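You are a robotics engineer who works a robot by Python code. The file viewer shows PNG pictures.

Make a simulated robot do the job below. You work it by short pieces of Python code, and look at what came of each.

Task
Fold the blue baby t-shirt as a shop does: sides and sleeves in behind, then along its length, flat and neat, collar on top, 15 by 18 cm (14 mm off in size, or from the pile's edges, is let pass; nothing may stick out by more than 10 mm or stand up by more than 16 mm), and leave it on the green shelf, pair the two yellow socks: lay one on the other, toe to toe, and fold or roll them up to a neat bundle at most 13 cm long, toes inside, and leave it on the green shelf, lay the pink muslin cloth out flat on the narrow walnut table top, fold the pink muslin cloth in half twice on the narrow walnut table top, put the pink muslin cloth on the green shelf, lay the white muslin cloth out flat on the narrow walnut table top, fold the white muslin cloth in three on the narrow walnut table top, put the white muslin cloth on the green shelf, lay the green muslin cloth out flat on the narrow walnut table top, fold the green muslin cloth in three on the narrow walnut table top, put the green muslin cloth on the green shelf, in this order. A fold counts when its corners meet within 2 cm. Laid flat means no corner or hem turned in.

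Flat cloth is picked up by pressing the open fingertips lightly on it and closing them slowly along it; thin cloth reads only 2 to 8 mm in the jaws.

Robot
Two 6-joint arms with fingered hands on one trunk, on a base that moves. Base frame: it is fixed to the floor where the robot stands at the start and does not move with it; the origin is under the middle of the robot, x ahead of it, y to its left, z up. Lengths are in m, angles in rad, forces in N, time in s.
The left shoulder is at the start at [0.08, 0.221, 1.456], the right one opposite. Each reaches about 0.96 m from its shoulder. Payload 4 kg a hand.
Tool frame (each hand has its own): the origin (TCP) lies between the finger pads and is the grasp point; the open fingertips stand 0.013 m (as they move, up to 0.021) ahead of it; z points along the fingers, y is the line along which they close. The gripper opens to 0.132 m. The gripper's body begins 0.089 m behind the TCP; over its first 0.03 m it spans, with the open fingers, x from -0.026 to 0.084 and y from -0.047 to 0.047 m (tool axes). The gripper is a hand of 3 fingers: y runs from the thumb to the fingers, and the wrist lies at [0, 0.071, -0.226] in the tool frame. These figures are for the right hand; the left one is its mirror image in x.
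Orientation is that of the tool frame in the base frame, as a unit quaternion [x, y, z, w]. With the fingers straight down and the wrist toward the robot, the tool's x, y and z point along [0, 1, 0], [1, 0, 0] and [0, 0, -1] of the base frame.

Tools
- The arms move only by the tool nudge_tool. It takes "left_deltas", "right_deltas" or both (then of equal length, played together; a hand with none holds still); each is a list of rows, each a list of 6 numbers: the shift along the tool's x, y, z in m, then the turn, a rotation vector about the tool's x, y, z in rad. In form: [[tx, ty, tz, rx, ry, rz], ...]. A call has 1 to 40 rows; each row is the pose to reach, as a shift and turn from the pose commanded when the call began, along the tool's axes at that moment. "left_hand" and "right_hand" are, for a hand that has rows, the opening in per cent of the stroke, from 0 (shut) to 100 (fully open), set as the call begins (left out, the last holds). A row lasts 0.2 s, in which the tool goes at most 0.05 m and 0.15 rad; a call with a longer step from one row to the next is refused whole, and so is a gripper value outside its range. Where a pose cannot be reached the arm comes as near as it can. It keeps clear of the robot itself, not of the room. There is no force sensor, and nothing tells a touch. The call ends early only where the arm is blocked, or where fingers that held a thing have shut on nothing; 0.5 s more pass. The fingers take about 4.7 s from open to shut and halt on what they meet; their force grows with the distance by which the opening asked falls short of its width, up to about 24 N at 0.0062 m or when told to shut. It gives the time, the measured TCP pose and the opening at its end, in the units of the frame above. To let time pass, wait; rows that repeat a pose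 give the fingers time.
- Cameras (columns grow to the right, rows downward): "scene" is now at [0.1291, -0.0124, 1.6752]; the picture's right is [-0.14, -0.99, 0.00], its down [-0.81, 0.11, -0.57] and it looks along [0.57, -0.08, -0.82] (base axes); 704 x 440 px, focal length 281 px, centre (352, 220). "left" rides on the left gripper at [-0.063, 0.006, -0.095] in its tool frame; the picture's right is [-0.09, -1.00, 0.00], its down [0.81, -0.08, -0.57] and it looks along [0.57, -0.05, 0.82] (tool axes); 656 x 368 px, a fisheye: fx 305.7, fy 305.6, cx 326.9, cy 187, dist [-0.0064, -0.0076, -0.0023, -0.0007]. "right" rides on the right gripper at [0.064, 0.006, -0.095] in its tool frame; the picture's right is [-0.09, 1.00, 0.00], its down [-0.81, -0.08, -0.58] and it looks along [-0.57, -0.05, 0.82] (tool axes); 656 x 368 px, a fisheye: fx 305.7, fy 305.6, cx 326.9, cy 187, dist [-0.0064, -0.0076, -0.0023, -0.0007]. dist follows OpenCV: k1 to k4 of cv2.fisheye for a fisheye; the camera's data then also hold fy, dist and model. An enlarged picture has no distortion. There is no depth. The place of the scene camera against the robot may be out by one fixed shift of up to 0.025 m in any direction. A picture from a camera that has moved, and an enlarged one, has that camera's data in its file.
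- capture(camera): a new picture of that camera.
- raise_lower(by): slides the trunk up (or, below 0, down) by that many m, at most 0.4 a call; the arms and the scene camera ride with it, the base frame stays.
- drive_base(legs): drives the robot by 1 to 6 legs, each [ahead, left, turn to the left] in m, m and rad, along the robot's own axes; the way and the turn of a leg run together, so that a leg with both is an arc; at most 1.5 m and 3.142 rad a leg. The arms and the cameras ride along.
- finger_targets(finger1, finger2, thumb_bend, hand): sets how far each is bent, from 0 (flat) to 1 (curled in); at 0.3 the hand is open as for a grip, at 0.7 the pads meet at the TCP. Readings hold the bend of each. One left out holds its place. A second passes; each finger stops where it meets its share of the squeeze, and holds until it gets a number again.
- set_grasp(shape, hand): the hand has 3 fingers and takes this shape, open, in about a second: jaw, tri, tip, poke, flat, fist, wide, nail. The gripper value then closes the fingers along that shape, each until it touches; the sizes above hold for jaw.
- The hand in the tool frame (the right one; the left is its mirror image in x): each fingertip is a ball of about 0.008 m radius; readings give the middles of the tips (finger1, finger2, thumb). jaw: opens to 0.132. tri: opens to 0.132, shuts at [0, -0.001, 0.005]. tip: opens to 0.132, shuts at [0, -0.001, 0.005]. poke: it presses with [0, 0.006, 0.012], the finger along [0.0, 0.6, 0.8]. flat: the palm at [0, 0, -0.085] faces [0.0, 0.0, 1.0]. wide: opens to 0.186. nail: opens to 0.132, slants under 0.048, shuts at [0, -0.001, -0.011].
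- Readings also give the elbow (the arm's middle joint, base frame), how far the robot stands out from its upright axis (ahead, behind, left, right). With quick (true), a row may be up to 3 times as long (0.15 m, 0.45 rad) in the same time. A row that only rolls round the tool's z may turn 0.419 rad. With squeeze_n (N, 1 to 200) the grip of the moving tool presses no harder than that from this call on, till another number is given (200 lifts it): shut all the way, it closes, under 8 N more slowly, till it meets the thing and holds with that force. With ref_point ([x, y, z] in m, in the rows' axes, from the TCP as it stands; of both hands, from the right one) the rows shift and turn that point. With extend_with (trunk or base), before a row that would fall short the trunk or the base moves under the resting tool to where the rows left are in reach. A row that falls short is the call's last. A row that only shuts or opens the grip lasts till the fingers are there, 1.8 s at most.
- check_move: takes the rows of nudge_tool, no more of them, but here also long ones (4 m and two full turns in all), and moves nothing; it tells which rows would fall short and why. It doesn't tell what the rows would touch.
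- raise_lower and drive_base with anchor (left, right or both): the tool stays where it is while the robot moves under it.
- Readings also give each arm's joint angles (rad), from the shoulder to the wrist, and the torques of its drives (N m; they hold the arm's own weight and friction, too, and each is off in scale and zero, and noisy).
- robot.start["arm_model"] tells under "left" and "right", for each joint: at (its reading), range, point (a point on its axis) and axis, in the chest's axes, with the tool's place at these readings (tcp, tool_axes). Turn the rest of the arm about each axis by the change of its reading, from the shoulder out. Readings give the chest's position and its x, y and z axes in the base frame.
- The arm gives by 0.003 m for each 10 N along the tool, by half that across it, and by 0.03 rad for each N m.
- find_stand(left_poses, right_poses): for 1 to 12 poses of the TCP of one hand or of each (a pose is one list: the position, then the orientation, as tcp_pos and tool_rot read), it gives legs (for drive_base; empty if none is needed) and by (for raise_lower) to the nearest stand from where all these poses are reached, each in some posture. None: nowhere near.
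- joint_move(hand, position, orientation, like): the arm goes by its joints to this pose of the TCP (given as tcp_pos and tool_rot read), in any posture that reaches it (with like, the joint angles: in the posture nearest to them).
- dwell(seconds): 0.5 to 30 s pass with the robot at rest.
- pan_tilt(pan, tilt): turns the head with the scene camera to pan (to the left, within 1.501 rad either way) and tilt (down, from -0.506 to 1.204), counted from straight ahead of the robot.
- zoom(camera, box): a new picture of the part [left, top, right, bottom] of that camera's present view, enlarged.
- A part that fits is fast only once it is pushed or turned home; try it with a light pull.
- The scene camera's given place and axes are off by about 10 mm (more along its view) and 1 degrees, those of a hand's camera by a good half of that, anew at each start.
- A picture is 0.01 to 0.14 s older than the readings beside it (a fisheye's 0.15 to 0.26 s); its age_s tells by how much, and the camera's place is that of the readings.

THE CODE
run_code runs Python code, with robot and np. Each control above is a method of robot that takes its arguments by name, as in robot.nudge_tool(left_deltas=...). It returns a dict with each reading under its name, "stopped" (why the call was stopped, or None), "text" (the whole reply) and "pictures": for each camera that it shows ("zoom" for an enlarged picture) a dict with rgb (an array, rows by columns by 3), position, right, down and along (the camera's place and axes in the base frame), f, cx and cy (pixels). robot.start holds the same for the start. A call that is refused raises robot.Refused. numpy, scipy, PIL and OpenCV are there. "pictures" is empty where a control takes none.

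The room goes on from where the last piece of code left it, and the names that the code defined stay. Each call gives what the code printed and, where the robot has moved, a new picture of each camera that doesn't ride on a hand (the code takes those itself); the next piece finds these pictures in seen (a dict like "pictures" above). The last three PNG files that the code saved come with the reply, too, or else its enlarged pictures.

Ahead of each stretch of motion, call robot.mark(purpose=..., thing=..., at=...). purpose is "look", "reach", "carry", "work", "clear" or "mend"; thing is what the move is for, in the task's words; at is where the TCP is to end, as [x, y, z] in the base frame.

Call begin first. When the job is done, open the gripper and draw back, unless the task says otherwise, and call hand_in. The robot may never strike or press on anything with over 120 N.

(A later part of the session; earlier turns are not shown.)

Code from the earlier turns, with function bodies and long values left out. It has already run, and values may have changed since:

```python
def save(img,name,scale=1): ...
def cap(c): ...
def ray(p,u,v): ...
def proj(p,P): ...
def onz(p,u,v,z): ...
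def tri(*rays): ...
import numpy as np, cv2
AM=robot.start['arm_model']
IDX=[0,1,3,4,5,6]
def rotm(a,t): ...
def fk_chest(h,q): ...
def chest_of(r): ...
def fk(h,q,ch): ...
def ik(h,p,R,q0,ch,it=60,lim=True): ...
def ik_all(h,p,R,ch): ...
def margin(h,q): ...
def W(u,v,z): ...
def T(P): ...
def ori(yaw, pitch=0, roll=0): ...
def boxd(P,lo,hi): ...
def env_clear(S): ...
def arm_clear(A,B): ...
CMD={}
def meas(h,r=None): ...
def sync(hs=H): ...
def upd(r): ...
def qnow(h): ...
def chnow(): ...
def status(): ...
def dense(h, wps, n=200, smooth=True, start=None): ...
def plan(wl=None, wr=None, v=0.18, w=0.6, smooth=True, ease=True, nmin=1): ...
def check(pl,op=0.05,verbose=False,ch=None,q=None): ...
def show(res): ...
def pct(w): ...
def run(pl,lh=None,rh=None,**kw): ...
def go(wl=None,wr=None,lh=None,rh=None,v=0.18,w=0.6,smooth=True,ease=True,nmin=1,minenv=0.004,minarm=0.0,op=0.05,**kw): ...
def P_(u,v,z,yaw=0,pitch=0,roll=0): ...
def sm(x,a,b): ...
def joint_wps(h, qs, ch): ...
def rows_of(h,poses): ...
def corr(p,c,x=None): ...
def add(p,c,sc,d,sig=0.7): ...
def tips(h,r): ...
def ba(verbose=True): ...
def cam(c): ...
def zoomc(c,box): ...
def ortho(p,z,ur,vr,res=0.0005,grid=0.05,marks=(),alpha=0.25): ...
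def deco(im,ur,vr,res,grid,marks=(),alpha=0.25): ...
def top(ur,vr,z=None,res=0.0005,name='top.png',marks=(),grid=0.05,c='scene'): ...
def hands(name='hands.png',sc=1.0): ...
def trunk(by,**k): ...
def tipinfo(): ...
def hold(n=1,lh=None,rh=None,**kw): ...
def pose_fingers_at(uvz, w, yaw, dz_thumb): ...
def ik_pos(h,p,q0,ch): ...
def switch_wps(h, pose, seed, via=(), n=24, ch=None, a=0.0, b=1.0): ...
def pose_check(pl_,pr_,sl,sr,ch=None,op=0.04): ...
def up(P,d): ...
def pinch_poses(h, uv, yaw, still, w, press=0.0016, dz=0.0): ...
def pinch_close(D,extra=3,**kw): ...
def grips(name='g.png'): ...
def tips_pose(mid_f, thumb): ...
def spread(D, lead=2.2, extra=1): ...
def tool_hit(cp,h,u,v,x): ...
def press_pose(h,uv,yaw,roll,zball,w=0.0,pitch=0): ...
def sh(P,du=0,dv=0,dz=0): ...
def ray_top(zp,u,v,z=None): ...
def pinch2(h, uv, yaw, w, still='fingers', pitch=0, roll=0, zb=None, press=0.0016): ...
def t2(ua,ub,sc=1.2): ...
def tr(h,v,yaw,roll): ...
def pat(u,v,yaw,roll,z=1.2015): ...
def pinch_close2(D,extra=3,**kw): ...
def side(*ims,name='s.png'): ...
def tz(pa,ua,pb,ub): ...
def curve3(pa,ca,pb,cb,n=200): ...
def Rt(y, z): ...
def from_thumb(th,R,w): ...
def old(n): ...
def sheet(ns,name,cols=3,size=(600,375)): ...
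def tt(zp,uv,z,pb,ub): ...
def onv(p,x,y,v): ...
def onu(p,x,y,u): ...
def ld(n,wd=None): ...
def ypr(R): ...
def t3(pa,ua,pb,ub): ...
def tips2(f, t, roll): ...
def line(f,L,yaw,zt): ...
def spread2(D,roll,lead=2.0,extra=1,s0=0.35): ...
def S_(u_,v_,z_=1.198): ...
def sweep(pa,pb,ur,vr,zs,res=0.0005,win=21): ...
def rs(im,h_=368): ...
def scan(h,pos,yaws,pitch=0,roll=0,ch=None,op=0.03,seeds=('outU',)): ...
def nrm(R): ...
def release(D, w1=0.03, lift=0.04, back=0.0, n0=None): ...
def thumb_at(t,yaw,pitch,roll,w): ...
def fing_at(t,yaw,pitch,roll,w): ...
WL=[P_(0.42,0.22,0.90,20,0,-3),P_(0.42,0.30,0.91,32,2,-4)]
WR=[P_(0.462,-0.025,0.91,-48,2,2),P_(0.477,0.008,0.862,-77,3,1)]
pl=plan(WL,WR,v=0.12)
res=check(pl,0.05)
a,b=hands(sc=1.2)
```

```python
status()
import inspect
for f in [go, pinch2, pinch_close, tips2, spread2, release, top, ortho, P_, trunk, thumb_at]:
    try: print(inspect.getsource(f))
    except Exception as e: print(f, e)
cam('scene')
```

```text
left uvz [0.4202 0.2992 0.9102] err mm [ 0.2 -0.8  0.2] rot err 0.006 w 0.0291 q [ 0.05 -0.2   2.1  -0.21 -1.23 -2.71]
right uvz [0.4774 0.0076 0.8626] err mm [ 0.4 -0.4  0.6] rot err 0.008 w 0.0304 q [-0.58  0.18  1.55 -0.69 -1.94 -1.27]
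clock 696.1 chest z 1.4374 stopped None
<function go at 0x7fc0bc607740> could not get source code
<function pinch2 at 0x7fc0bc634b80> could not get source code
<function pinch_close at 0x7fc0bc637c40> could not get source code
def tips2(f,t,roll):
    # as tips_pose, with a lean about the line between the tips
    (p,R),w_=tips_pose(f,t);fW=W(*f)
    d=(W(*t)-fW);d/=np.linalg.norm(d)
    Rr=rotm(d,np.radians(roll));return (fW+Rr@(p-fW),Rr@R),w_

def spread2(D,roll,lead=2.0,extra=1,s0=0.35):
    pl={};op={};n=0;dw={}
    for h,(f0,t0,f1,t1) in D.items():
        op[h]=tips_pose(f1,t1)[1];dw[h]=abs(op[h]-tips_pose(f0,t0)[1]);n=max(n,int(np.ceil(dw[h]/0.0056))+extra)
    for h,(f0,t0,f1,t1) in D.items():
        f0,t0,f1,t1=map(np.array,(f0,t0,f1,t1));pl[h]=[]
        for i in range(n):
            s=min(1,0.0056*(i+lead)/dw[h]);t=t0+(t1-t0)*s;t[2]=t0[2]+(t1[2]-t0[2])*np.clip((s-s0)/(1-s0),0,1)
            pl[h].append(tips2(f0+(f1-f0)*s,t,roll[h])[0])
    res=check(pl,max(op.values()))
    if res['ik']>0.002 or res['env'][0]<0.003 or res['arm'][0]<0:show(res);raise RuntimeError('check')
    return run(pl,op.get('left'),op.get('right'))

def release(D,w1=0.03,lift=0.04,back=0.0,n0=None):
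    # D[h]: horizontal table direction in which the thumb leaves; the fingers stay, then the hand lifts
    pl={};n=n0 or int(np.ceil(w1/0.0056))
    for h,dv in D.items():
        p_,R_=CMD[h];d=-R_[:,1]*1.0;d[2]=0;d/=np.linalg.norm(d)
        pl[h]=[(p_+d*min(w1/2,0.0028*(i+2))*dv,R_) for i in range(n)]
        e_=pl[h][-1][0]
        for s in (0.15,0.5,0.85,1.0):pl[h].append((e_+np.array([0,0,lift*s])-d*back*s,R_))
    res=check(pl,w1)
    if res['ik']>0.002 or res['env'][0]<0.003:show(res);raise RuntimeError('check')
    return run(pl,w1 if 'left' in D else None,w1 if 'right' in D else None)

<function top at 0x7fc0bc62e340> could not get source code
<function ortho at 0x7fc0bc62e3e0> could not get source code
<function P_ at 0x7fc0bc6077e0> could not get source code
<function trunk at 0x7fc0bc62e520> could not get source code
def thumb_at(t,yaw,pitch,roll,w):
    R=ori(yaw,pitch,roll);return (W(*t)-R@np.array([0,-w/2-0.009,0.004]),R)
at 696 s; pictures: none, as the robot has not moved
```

```python
import glob
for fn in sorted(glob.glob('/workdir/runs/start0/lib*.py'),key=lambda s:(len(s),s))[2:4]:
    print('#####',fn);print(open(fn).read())
zp=top((0.34,0.80),(-0.56,0.25),res=0.0007)
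a,b=hands(sc=1.2)
```

```text
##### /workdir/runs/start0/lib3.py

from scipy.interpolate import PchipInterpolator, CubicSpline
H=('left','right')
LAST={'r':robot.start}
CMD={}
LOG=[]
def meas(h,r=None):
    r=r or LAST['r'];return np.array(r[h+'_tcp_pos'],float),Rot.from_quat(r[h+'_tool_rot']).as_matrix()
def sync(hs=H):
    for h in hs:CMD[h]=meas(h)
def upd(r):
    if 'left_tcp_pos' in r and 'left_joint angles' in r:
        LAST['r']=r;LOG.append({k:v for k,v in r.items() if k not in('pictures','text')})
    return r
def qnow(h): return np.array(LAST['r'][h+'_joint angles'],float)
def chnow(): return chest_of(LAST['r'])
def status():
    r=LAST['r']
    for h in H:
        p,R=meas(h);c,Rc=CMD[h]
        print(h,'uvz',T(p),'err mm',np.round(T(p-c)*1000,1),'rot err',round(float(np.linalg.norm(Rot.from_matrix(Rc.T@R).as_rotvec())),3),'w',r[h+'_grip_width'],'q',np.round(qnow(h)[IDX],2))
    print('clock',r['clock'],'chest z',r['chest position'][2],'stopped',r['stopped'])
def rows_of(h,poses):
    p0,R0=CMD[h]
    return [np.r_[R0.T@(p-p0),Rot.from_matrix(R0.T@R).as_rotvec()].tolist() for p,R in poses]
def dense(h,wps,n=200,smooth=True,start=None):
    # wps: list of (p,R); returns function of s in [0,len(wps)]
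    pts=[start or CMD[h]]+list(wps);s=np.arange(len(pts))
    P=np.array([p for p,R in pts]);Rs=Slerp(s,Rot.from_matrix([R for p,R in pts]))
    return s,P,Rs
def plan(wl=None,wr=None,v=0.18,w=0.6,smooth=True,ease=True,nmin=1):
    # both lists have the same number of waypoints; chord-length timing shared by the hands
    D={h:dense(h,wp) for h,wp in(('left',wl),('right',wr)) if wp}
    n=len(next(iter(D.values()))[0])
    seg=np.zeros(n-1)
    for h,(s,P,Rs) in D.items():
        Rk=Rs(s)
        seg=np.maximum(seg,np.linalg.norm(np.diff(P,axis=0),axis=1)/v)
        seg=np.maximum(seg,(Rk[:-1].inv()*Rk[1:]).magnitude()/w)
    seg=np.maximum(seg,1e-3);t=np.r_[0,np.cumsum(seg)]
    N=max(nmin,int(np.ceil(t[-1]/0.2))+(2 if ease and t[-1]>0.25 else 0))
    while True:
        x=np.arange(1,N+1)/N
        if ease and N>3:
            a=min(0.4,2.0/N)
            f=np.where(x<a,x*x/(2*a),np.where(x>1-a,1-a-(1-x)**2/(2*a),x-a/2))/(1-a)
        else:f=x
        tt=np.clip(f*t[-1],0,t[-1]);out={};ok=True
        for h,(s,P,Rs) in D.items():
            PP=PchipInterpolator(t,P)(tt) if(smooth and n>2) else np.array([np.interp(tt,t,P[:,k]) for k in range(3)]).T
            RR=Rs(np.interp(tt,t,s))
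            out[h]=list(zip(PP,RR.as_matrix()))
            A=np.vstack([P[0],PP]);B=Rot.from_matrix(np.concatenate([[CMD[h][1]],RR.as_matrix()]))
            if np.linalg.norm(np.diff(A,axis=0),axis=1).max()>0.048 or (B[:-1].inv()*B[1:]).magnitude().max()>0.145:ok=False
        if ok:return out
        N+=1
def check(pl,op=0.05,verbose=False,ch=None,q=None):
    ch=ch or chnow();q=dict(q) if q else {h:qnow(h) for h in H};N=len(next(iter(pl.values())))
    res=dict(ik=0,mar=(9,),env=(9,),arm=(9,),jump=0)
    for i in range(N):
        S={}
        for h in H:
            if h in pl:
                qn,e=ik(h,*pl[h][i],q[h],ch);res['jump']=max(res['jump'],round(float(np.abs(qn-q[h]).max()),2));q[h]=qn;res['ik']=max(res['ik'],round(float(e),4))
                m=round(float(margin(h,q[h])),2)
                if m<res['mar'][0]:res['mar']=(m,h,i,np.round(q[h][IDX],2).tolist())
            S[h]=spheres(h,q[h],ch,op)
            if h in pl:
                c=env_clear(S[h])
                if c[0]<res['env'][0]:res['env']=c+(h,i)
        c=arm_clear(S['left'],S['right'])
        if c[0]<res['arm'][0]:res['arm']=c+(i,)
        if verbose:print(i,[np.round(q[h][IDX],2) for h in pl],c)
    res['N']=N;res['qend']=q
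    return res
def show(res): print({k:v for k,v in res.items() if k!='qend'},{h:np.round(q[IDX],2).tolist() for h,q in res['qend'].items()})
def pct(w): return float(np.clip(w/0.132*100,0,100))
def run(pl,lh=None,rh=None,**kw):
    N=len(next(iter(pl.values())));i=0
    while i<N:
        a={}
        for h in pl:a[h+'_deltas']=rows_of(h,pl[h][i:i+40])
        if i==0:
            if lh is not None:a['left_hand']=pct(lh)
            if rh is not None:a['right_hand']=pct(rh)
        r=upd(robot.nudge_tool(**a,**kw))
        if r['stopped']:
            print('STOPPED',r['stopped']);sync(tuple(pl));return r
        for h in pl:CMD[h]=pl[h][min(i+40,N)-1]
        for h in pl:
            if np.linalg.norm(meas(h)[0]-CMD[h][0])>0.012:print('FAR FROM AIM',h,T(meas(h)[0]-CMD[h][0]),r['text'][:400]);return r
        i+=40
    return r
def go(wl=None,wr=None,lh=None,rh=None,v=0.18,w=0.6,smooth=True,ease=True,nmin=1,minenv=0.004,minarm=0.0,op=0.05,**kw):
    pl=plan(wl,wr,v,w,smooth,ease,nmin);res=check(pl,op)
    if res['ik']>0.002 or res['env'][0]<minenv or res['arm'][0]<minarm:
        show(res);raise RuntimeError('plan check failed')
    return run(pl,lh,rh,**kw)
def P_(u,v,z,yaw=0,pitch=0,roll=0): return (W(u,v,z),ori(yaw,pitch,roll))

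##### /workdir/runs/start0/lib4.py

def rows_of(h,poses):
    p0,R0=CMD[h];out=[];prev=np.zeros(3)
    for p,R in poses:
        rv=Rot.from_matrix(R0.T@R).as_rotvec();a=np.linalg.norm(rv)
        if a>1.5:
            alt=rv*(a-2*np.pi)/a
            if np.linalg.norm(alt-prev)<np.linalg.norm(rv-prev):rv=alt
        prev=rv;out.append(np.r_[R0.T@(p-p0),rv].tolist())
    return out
at 696 s; pictures: top.png, hands.png
```

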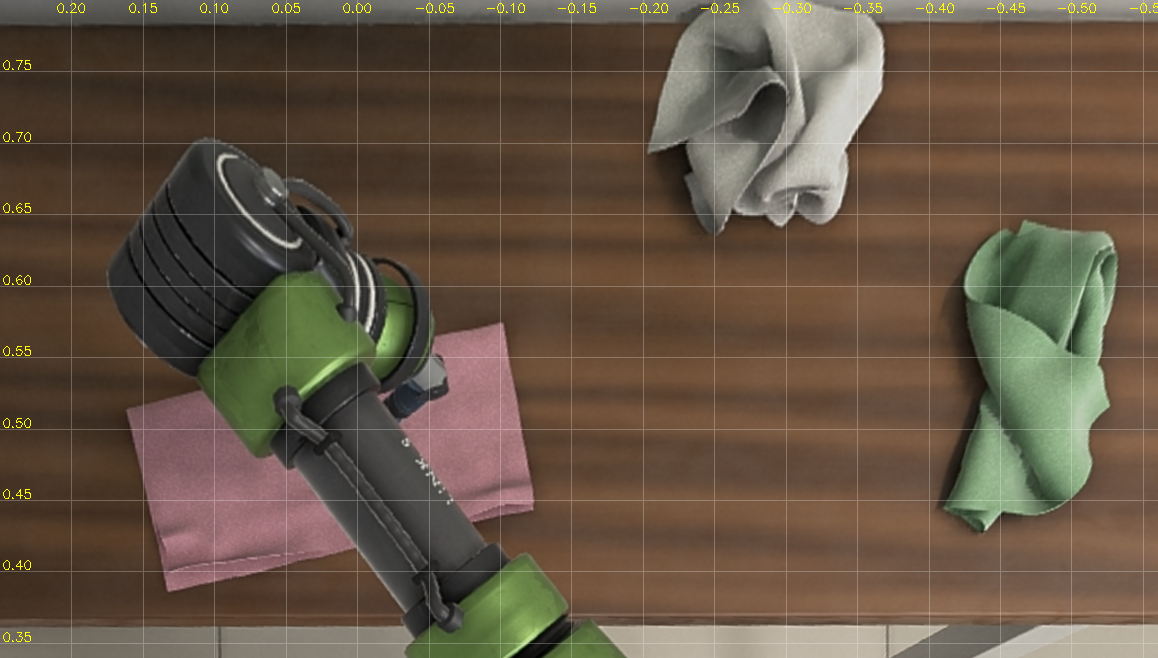

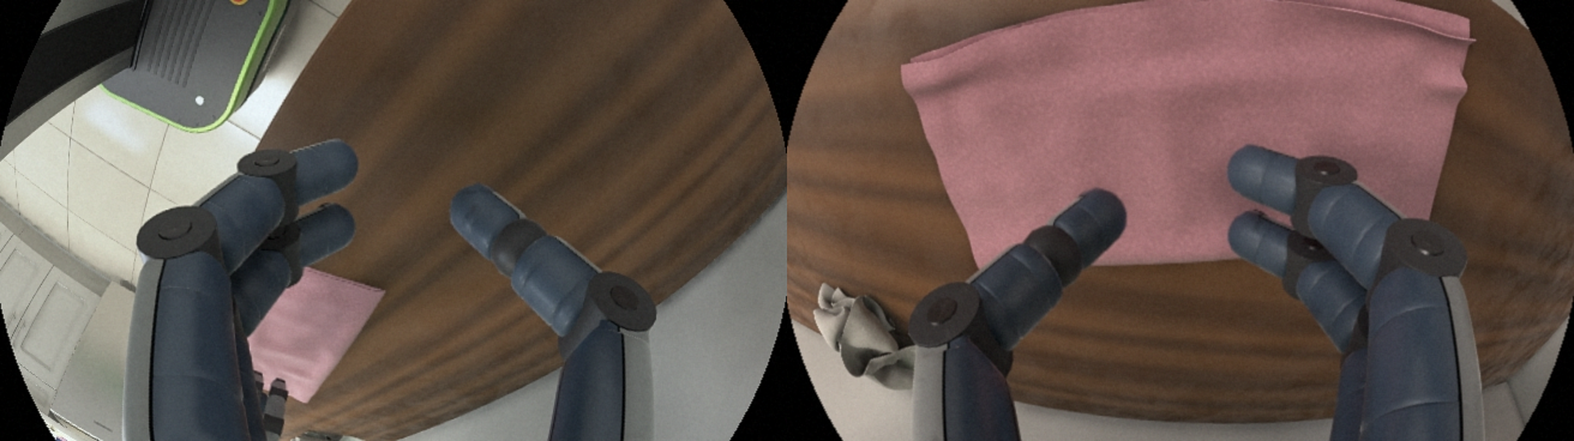

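```python
c=np.array([0.4795,0.017]);an=np.radians(12.0)
d=np.array([-np.sin(an),np.cos(an)])
wv=0.034;zb=0.8096
f=np.r_[c+d*(wv/2+0.0085),zb];t=np.r_[c-d*(wv/2+0.0085),zb]
PA,w_=tips2(f,t,0)
print(T(PA[0]),ypr(PA[1]),w_)
pl=plan(None,[up(PA,0.012),PA],v=0.08);show(check(pl,0.034))
# whole path
wp=[up(PA,0.012),PA,up(PA,0.04),P_(0.47,0.012,0.93,-65,0,0),P_(0.42,-0.01,0.965,-40,0,0),P_(0.35,-0.03,0.93,-15,0,0),P_(0.34,-0.03,0.88,-10,0,0),P_(0.42,-0.035,0.85,-10,-20,0),P_(0.55,-0.04,0.825,-10,-35,0)]
pl=plan(None,wp,v=0.12);show(check(pl,0.01))
for p_ in wp:
    q,e=ik('right',*p_,qnow('right'),chnow());print(np.round(T(p_[0]),3),np.round(q[IDX],2),round(e,4))
```

```text
[0.4794 0.0174 0.8141] [-78.   -0.2   1.1] 0.034000000000000016
{'ik': 0, 'mar': (0.08, 'right', 0, [-0.58, 0.18, 1.52, -0.68, -1.93, -1.27]), 'env': (0.017, 'fing', 'table', 'right', 5), 'arm': (0.127, 'wrist', 'wrist', 0), 'jump': 0.06, 'N': 6} {'left': [0.05, -0.2, 2.1, -0.21, -1.23, -2.71], 'right': [-0.57, 0.24, 1.32, -0.62, -1.85, -1.19]}
{'ik': 0, 'mar': (0.01, 'right', 6, [-0.59, 0.2, 1.64, -0.72, -2.0, -1.5]), 'env': (0.014, 'thumb', 'table', 'right', 27), 'arm': (0.114, 'wrist', 'wrist', 7), 'jump': 0.17, 'N': 28} {'left': [0.05, -0.2, 2.1, -0.21, -1.23, -2.71], 'right': [-0.23, 0.51, 0.94, -0.13, -1.41, -2.65]}
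[0.479 0.017 0.826] [-0.57  0.23  1.36 -0.63 -1.88 -1.21] 0.0
[0.479 0.017 0.814] [-0.57  0.24  1.32 -0.62 -1.85 -1.19] 0.0
[0.479 0.017 0.854] [-0.57  0.23  1.45 -0.65 -1.95 -1.26] 0.0
[0.47  0.012 0.93 ] [-0.59  0.19  1.72 -0.75 -2.   -1.6 ] 0.0
[ 0.42  -0.01   0.965] [-0.64  0.01  2.05 -0.73 -1.87 -1.98] 0.0
[ 0.35 -0.03  0.93] [-0.73 -0.27  2.22 -0.61 -1.58 -2.16] 0.0
[ 0.34 -0.03  0.88] [-0.75 -0.33  2.11 -0.59 -1.41 -2.13] 0.0
[ 0.42  -0.035  0.85 ] [-0.41 -0.01  1.75 -0.27 -1.51 -2.48] 0.0
[ 0.55  -0.04   0.825] [-0.23  0.51  0.94 -0.13 -1.41 -2.65] 0.0
at 696 s; pictures: none, as the robot has not moved
```

```python
robot.mark(purpose='reach',thing='pink muslin cloth',at=PA[0].tolist())
r=go(None,[up(PA,0.010),PA],rh=0.034,v=0.07);status();tipinfo()
PB=(PA[0],PA[1])
r=pinch_close({'right':(PA,PB)},extra=3);status();tipinfo()
a,b=hands(sc=1.2)
```

```text
left uvz [0.4196 0.2991 0.9108] err mm [-0.4 -0.9  0.8] rot err 0.006 w 0.0291 q [ 0.05 -0.2   2.1  -0.21 -1.23 -2.71]
right uvz [0.4801 0.0168 0.8161] err mm [ 0.6 -0.5  2. ] rot err 0.011 w 0.0342 q [-0.57  0.23  1.34 -0.63 -1.86 -1.19]
clock 697.7 chest z 1.4374 stopped None
left tips uvz [[0.3932, 0.2974, 0.905], [0.4068, 0.2762, 0.9062], [0.4408, 0.3118, 0.9073]] bend [0.61, 0.61, 0.61] tq [0.93, 5.46, -0.22, 8.55, -0.19, 0.6, -0.08]
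right tips uvz [[0.4634, 0.038, 0.811], [0.4865, 0.0442, 0.8117], [0.4854, -0.0089, 0.811]] bend [0.6, 0.6, 0.6] tq [-1.56, 14.4, -0.07, 7.5, -0.28, 0.08, 0.0]
left uvz [0.4197 0.2991 0.9106] err mm [-0.3 -0.9  0.6] rot err 0.006 w 0.0291 q [ 0.05 -0.2   2.1  -0.21 -1.23 -2.71]
right uvz [0.4807 0.0172 0.8163] err mm [ 1.3 -0.2  2.2] rot err 0.01 w 0.0 q [-0.57  0.23  1.34 -0.63 -1.86 -1.19]
clock 701.4 chest z 1.4374 stopped None
left tips uvz [[0.3933, 0.2974, 0.9048], [0.4069, 0.2763, 0.906], [0.4409, 0.3118, 0.9071]] bend [0.61, 0.61, 0.61] tq [0.69, 5.52, -0.17, 8.93, -0.19, 0.51, -0.09]
right tips uvz [[0.4676, 0.0195, 0.8114], [0.4924, 0.0241, 0.8107], [0.4823, 0.0099, 0.812]] bend [0.71, 0.71, 0.7] tq [-1.28, 12.83, 0.12, 6.63, -0.13, -0.16, -0.19]
at 701 s; pictures: scene, hands.png
```

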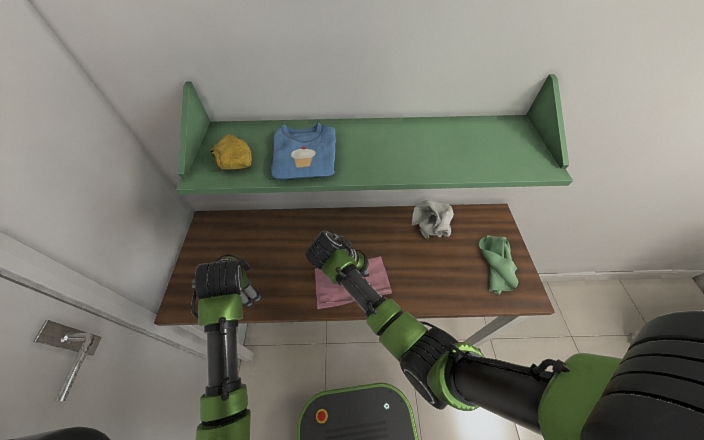

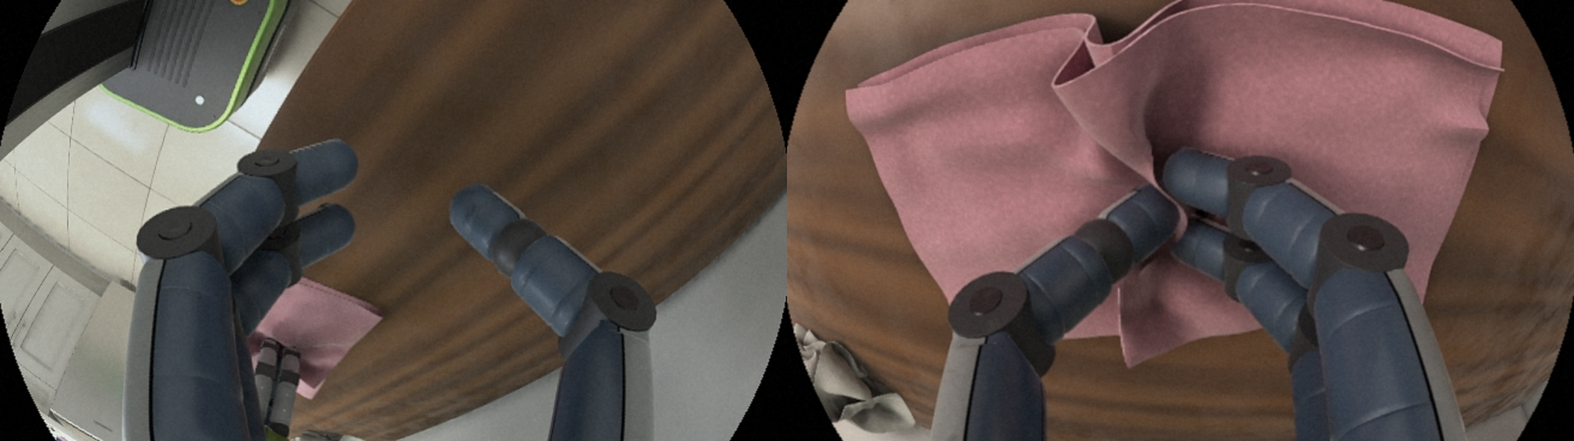

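```python
robot.mark(purpose='work',thing='pink muslin cloth',at=W(0.55,-0.04,0.825).tolist())
r=go(None,[up(PA,0.02),P_(0.478,0.016,0.868,-76,0,0)],v=0.07,op=0.01);status()
a,b=hands(sc=1.2)
zl=zoomc('left',[170,200,330,368]);save(zl['rgb'],'zl.png')
```

```text
left uvz [0.4199 0.2991 0.9106] err mm [-0.1 -0.9  0.6] rot err 0.006 w 0.0291 q [ 0.05 -0.2   2.1  -0.21 -1.23 -2.71]
right uvz [0.4786 0.0159 0.8688] err mm [ 0.6 -0.1  0.8] rot err 0.005 w 0.0 q [-0.58  0.22  1.51 -0.68 -1.98 -1.32]
clock 703.3 chest z 1.4374 stopped None
at 704 s; pictures: scene, hands.png, zl.png
```

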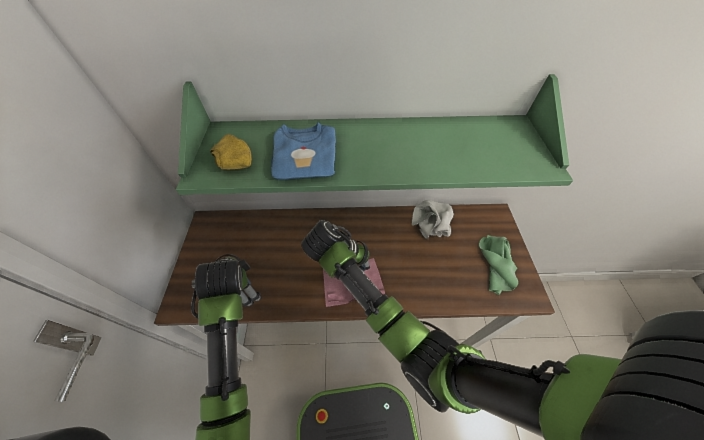

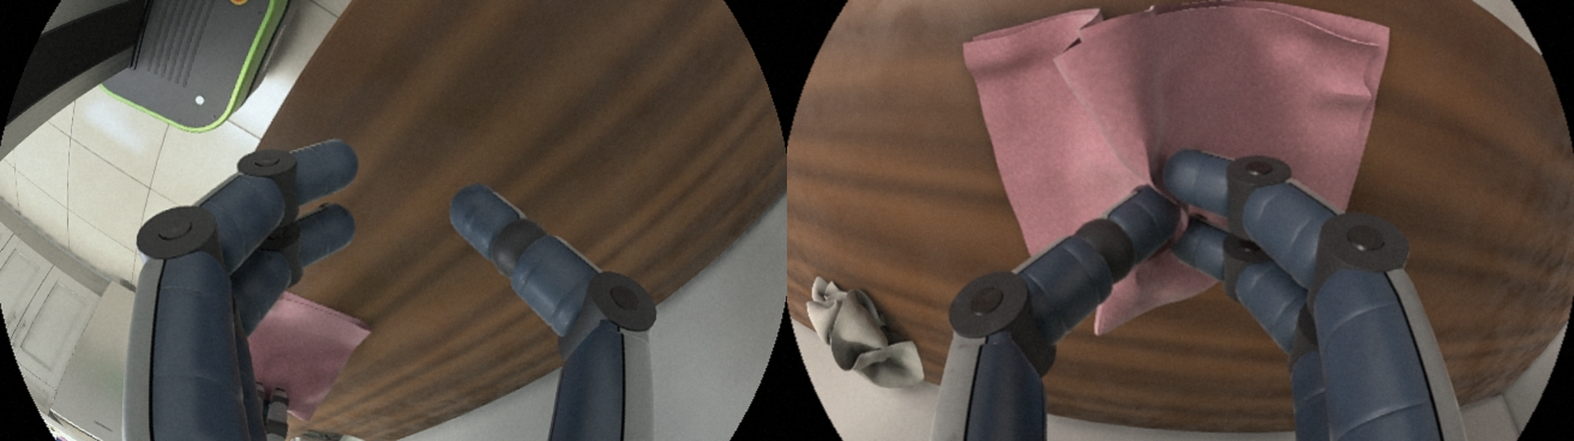

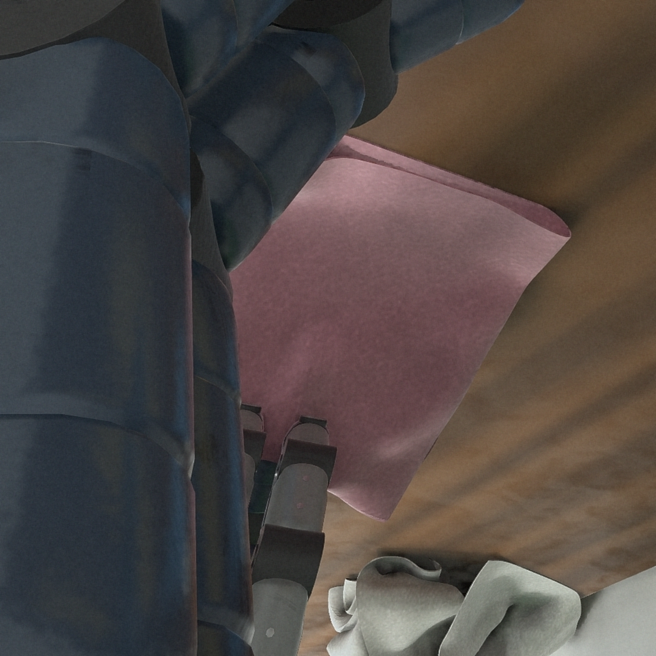

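```python
wp=[P_(0.468,0.012,0.93,-62,0,0),P_(0.43,-0.005,0.965,-38,0,0),P_(0.385,-0.025,0.955,-16,0,0)]
pl=plan(None,wp,v=0.12,w=0.6);show(check(pl,0.01))
r=go(None,wp,v=0.12,op=0.01);status()
a,b=hands(sc=1.2)
```

```text
{'ik': 0, 'mar': (0.02, 'right', 2, [-0.59, 0.19, 1.68, -0.74, -1.98, -1.55]), 'env': (0.056, 'wrist', 'shelf', 'right', 1), 'arm': (0.113, 'wrist', 'wrist', 2), 'jump': 0.11, 'N': 12} {'left': [0.05, -0.2, 2.1, -0.21, -1.23, -2.71], 'right': [-0.65, -0.17, 2.2, -0.59, -1.62, -2.26]}
left uvz [0.4201 0.2989 0.9106] err mm [ 0.1 -1.1  0.6] rot err 0.006 w 0.0291 q [ 0.05 -0.2   2.1  -0.21 -1.23 -2.71]
right uvz [ 0.3854 -0.0254  0.9555] err mm [ 0.4 -0.4  0.5] rot err 0.009 w 0.0 q [-0.66 -0.17  2.21 -0.6  -1.63 -2.25]
clock 706.4 chest z 1.4374 stopped None
at 707 s; pictures: scene, hands.png
```

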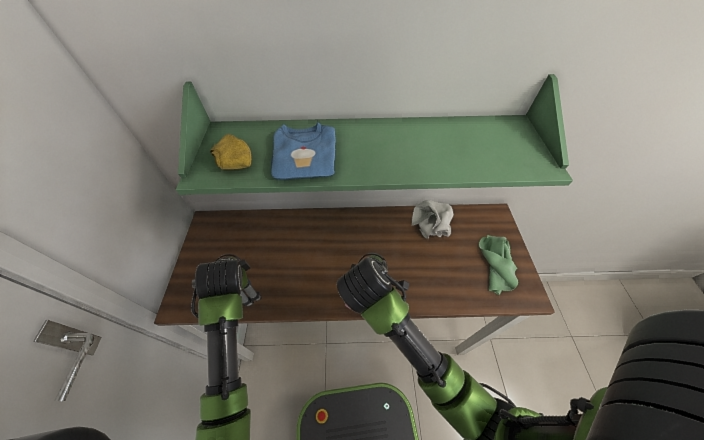

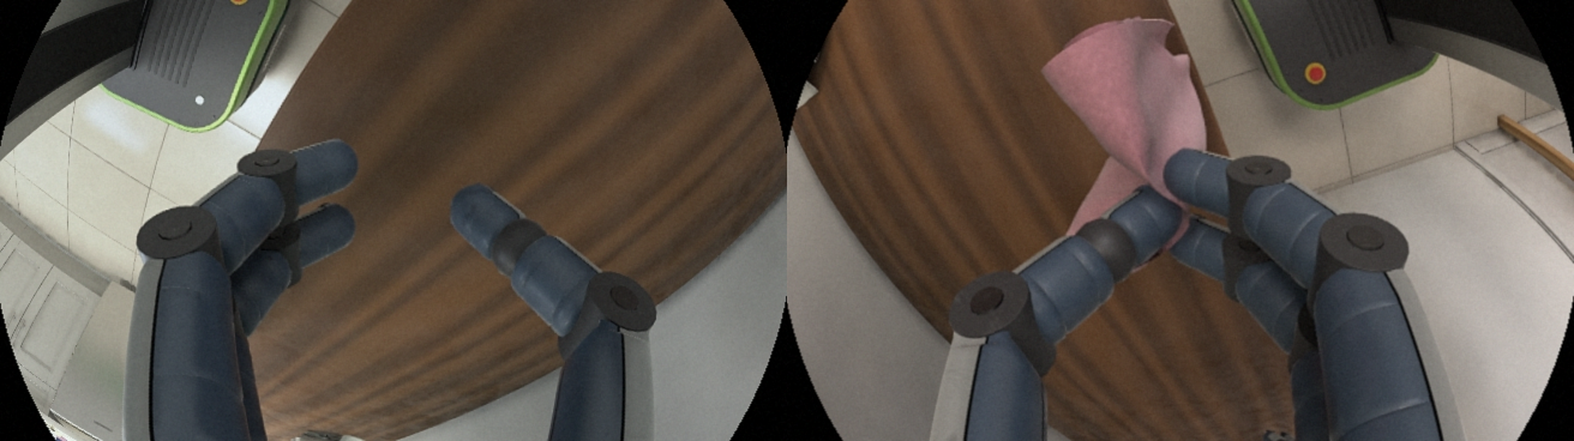

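```python
z1=zoomc('right',[180,0,420,240]);save(z1['rgb'],'z1.png',1.3)
z2=zoomc('scene',[320,240,440,330]);save(z2['rgb'],'z2.png',1.0)
```

```text
at 707 s; pictures: z1.png, z2.png
```

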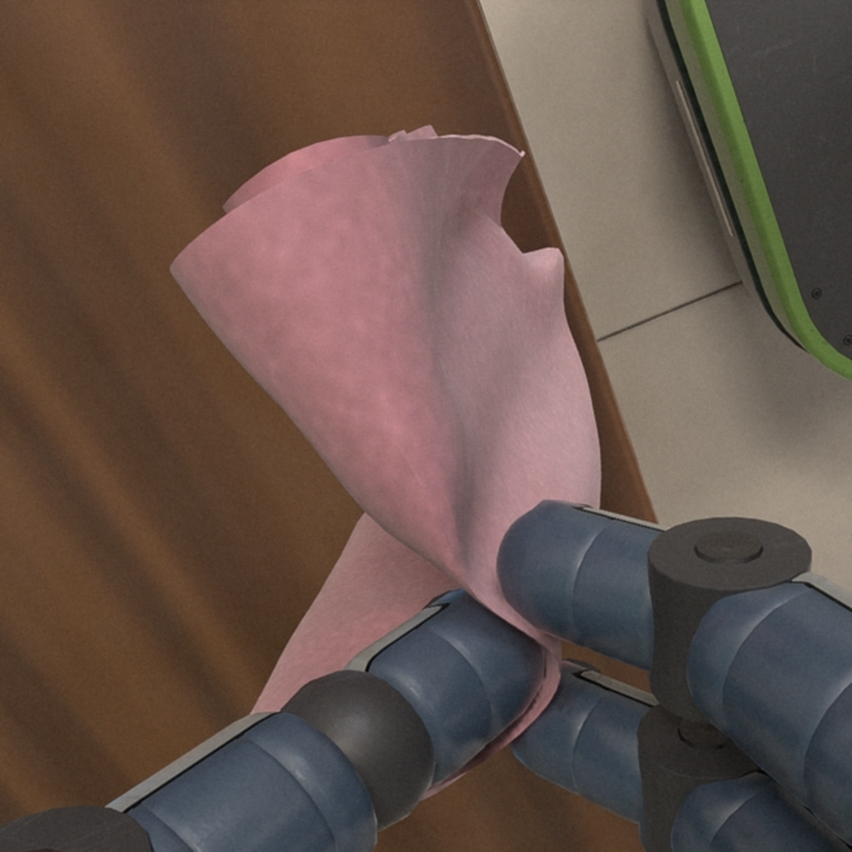

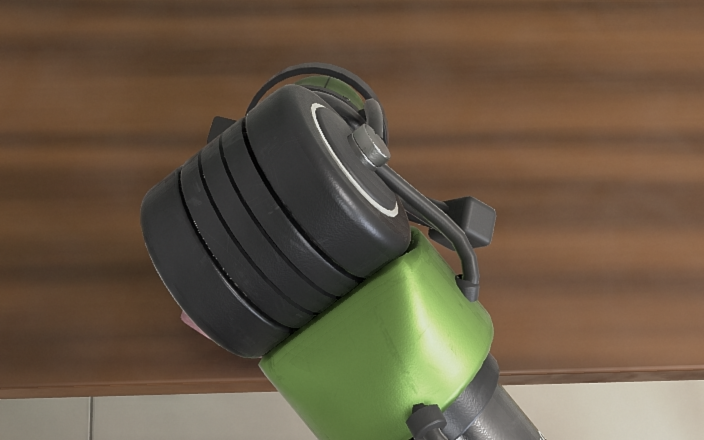

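```python
print(AM['right']['range'])
for v0,yw in((-0.02,-5),(0.0,-3),(0.02,0)):
    wp=[P_(0.335,v0,0.925,yw-3,-3,0),P_(0.335,v0,0.88,yw,-12,0),P_(0.385,v0-0.003,0.857,yw,-25,0),P_(0.46,v0-0.007,0.836,yw,-38,0),P_(0.525,v0-0.012,0.824,yw,-45,0)]
    pl=plan(None,wp,v=0.10,w=0.5);show(check(pl,0.02))
```

```text
[[-1.8675, 1.8675], [-1.15192, 2.16421], [0.0, 0.0], [0.03491, 2.56563], [-2.86234, 2.86234], [-2.00713, 2.00713], [-3.00197, 3.00197]]
{'ik': 0, 'mar': (0.26, 'right', 17, [-0.22, 0.59, 0.76, -0.02, -1.45, -2.74]), 'env': (0.004, 'thumb', 'table', 'right', 17), 'arm': (0.177, 'fore', 'wrist', 1), 'jump': 0.16, 'N': 18} {'left': [0.05, -0.2, 2.1, -0.21, -1.23, -2.71], 'right': [-0.22, 0.59, 0.76, -0.02, -1.45, -2.74]}
{'ik': 0, 'mar': (0.26, 'right', 17, [-0.25, 0.62, 0.71, -0.0, -1.42, -2.74]), 'env': (0.004, 'thumb', 'table', 'right', 17), 'arm': (0.16, 'fore', 'wrist', 3), 'jump': 0.17, 'N': 18} {'left': [0.05, -0.2, 2.1, -0.21, -1.23, -2.71], 'right': [-0.25, 0.62, 0.71, -0.0, -1.42, -2.74]}
{'ik': 0, 'mar': (0.24, 'right', 17, [-0.28, 0.65, 0.65, 0.03, -1.38, -2.76]), 'env': (0.004, 'thumb', 'table', 'right', 17), 'arm': (0.144, 'fore', 'wrist', 4), 'jump': 0.18, 'N': 18} {'left': [0.05, -0.2, 2.1, -0.21, -1.23, -2.71], 'right': [-0.28, 0.65, 0.65, 0.03, -1.38, -2.76]}
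at 707 s; pictures: none, as the robot has not moved
```

```python
v0=0.0
wp=[P_(0.335,-0.008,0.93,-6,-3,0),P_(0.332,v0,0.885,0,-12,0),P_(0.385,v0,0.858,0,-25,0),P_(0.42,v0,0.846,0,-32,0)]
r=go(None,wp,v=0.10,w=0.5,op=0.01);status()
a,b=hands(sc=1.2)
zp=top((0.30,0.60),(-0.15,0.15),res=0.0005)
```

```text
left uvz [0.4199 0.2989 0.9106] err mm [-0.1 -1.1  0.6] rot err 0.006 w 0.0291 q [ 0.05 -0.2   2.1  -0.21 -1.23 -2.71]
right uvz [ 0.4204 -0.0002  0.847 ] err mm [ 0.4 -0.2  1. ] rot err 0.001 w 0.0 q [-0.4   0.13  1.57 -0.07 -1.58 -2.63]
clock 710.4 chest z 1.4374 stopped None
at 711 s; pictures: scene, hands.png, top.png
```

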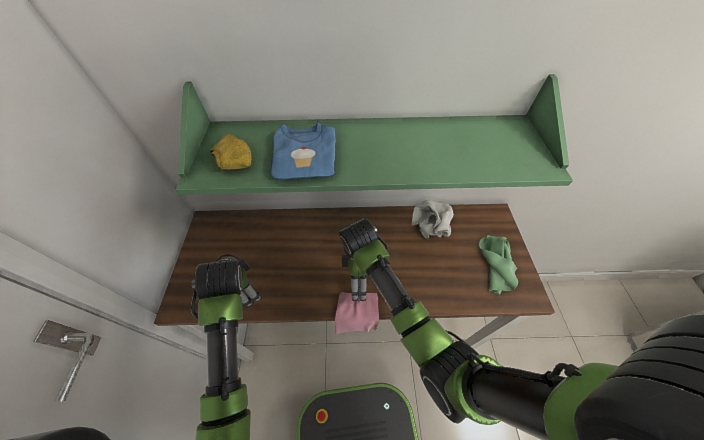

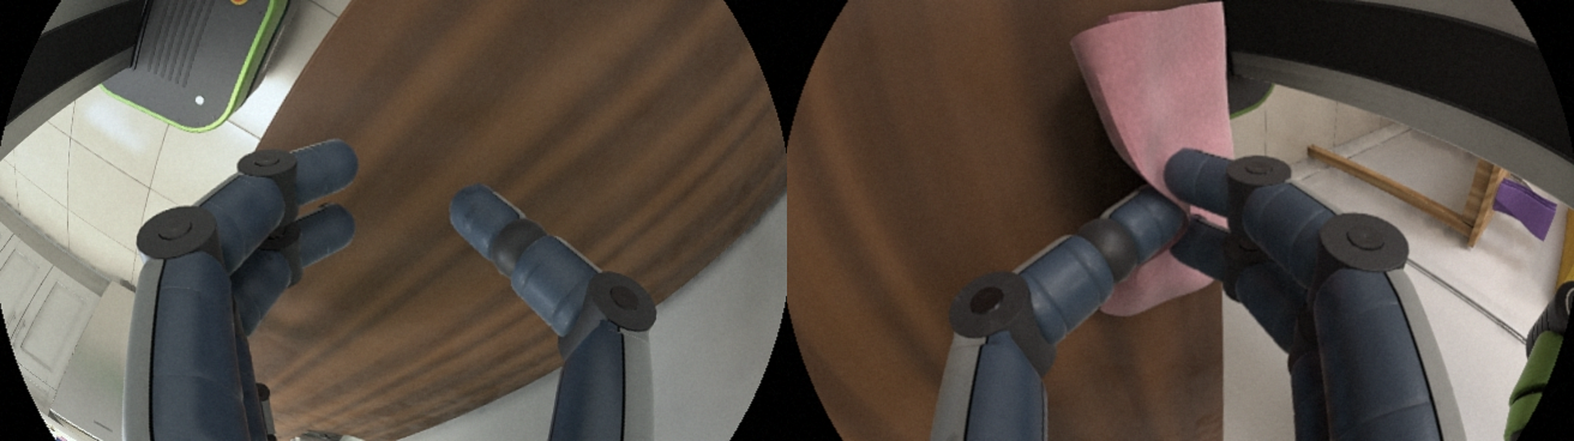

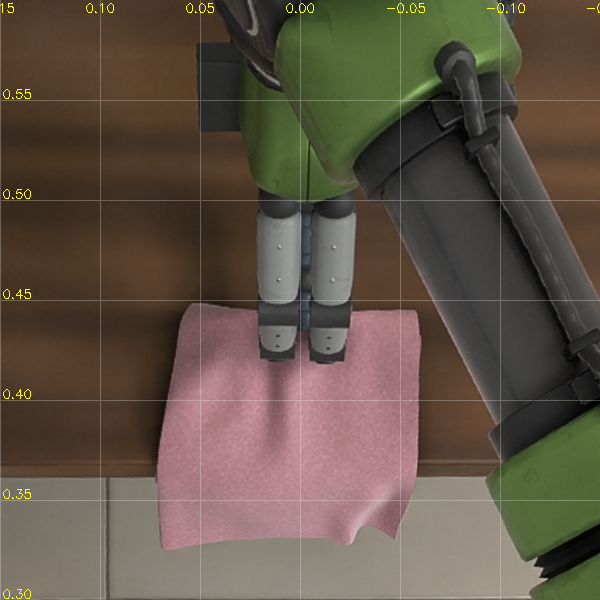

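```python
wp=[P_(0.475,0,0.832,0,-40,0),P_(0.525,0,0.8245,0,-45,0)]
r=go(None,wp,v=0.08,w=0.5,op=0.015,minenv=0.003);status()
a,b=hands(sc=1.2)
zp=top((0.34,0.60),(-0.13,0.13),res=0.0004)
```

```text
left uvz [0.4196 0.2989 0.9107] err mm [-0.4 -1.1  0.7] rot err 0.006 w 0.0291 q [ 0.05 -0.21  2.1  -0.21 -1.23 -2.71]
right uvz [ 0.5252 -0.0008  0.8253] err mm [ 0.2 -0.8  0.8] rot err 0.003 w 0.0 q [-0.27  0.6   0.74  0.03 -1.42 -2.77]
clock 714.7 chest z 1.4374 stopped None
at 715 s; pictures: scene, hands.png, top.png
```

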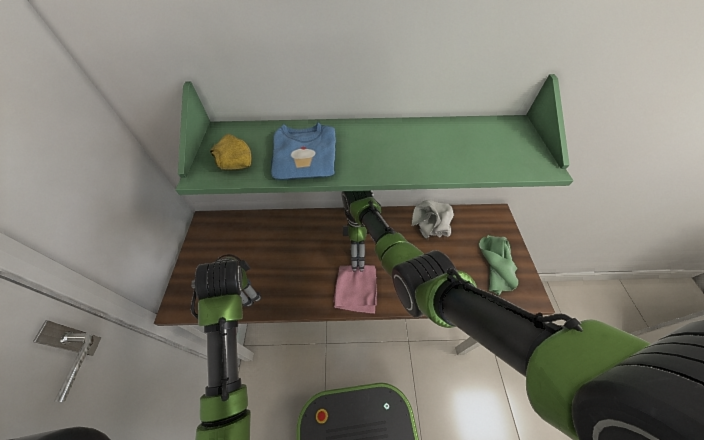

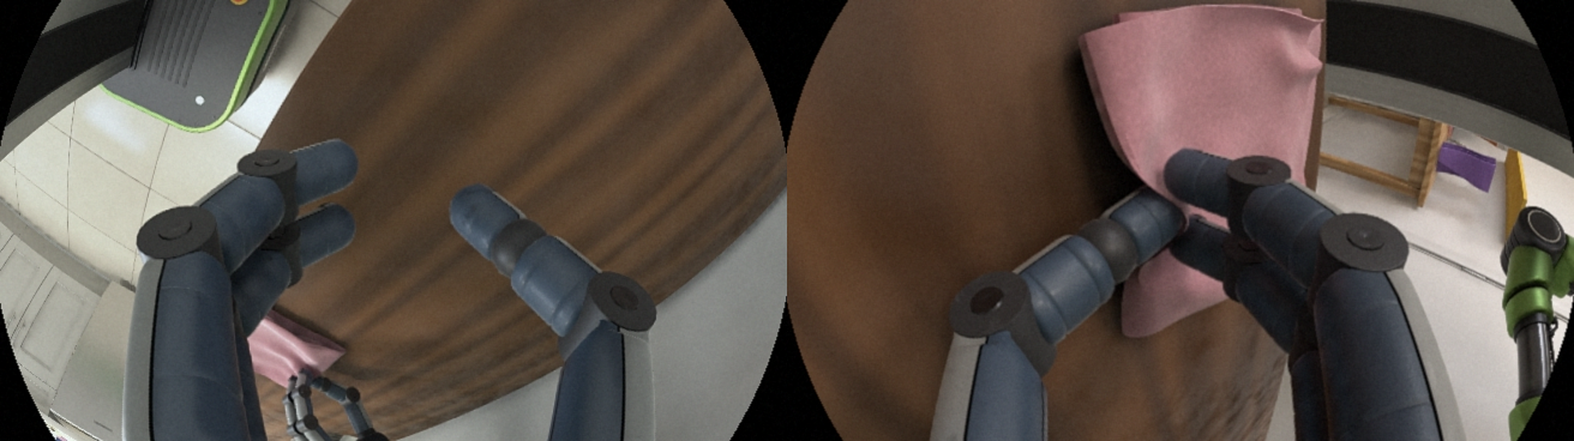

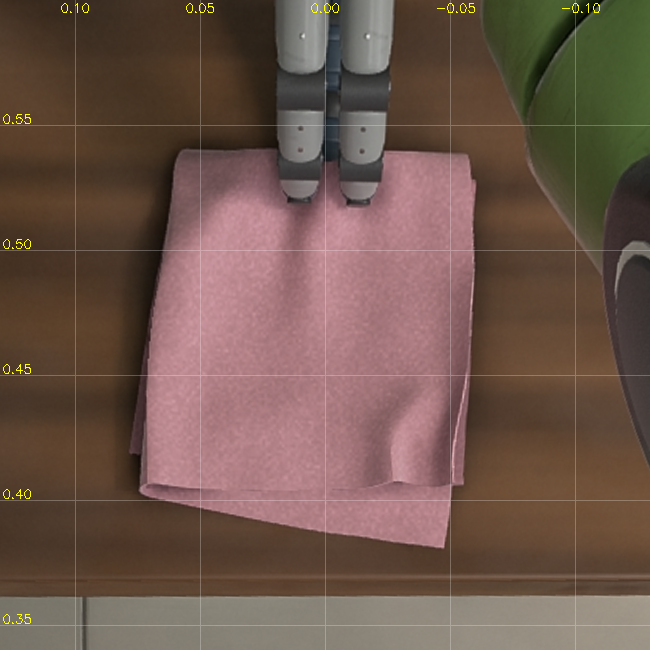

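```python
z1=zoomc('right',[240,0,470,130]);save(z1['rgb'],'z1.png',1.8)
zp=zoomc('scene',[330,285,384,319]);save(zp['rgb'],'z2.png',1.6)
z3=zoomc('left',[190,240,320,368]);save(z3['rgb'],'z3.png',1.2)
```

```text
at 716 s; pictures: z1.png, z2.png, z3.png
```

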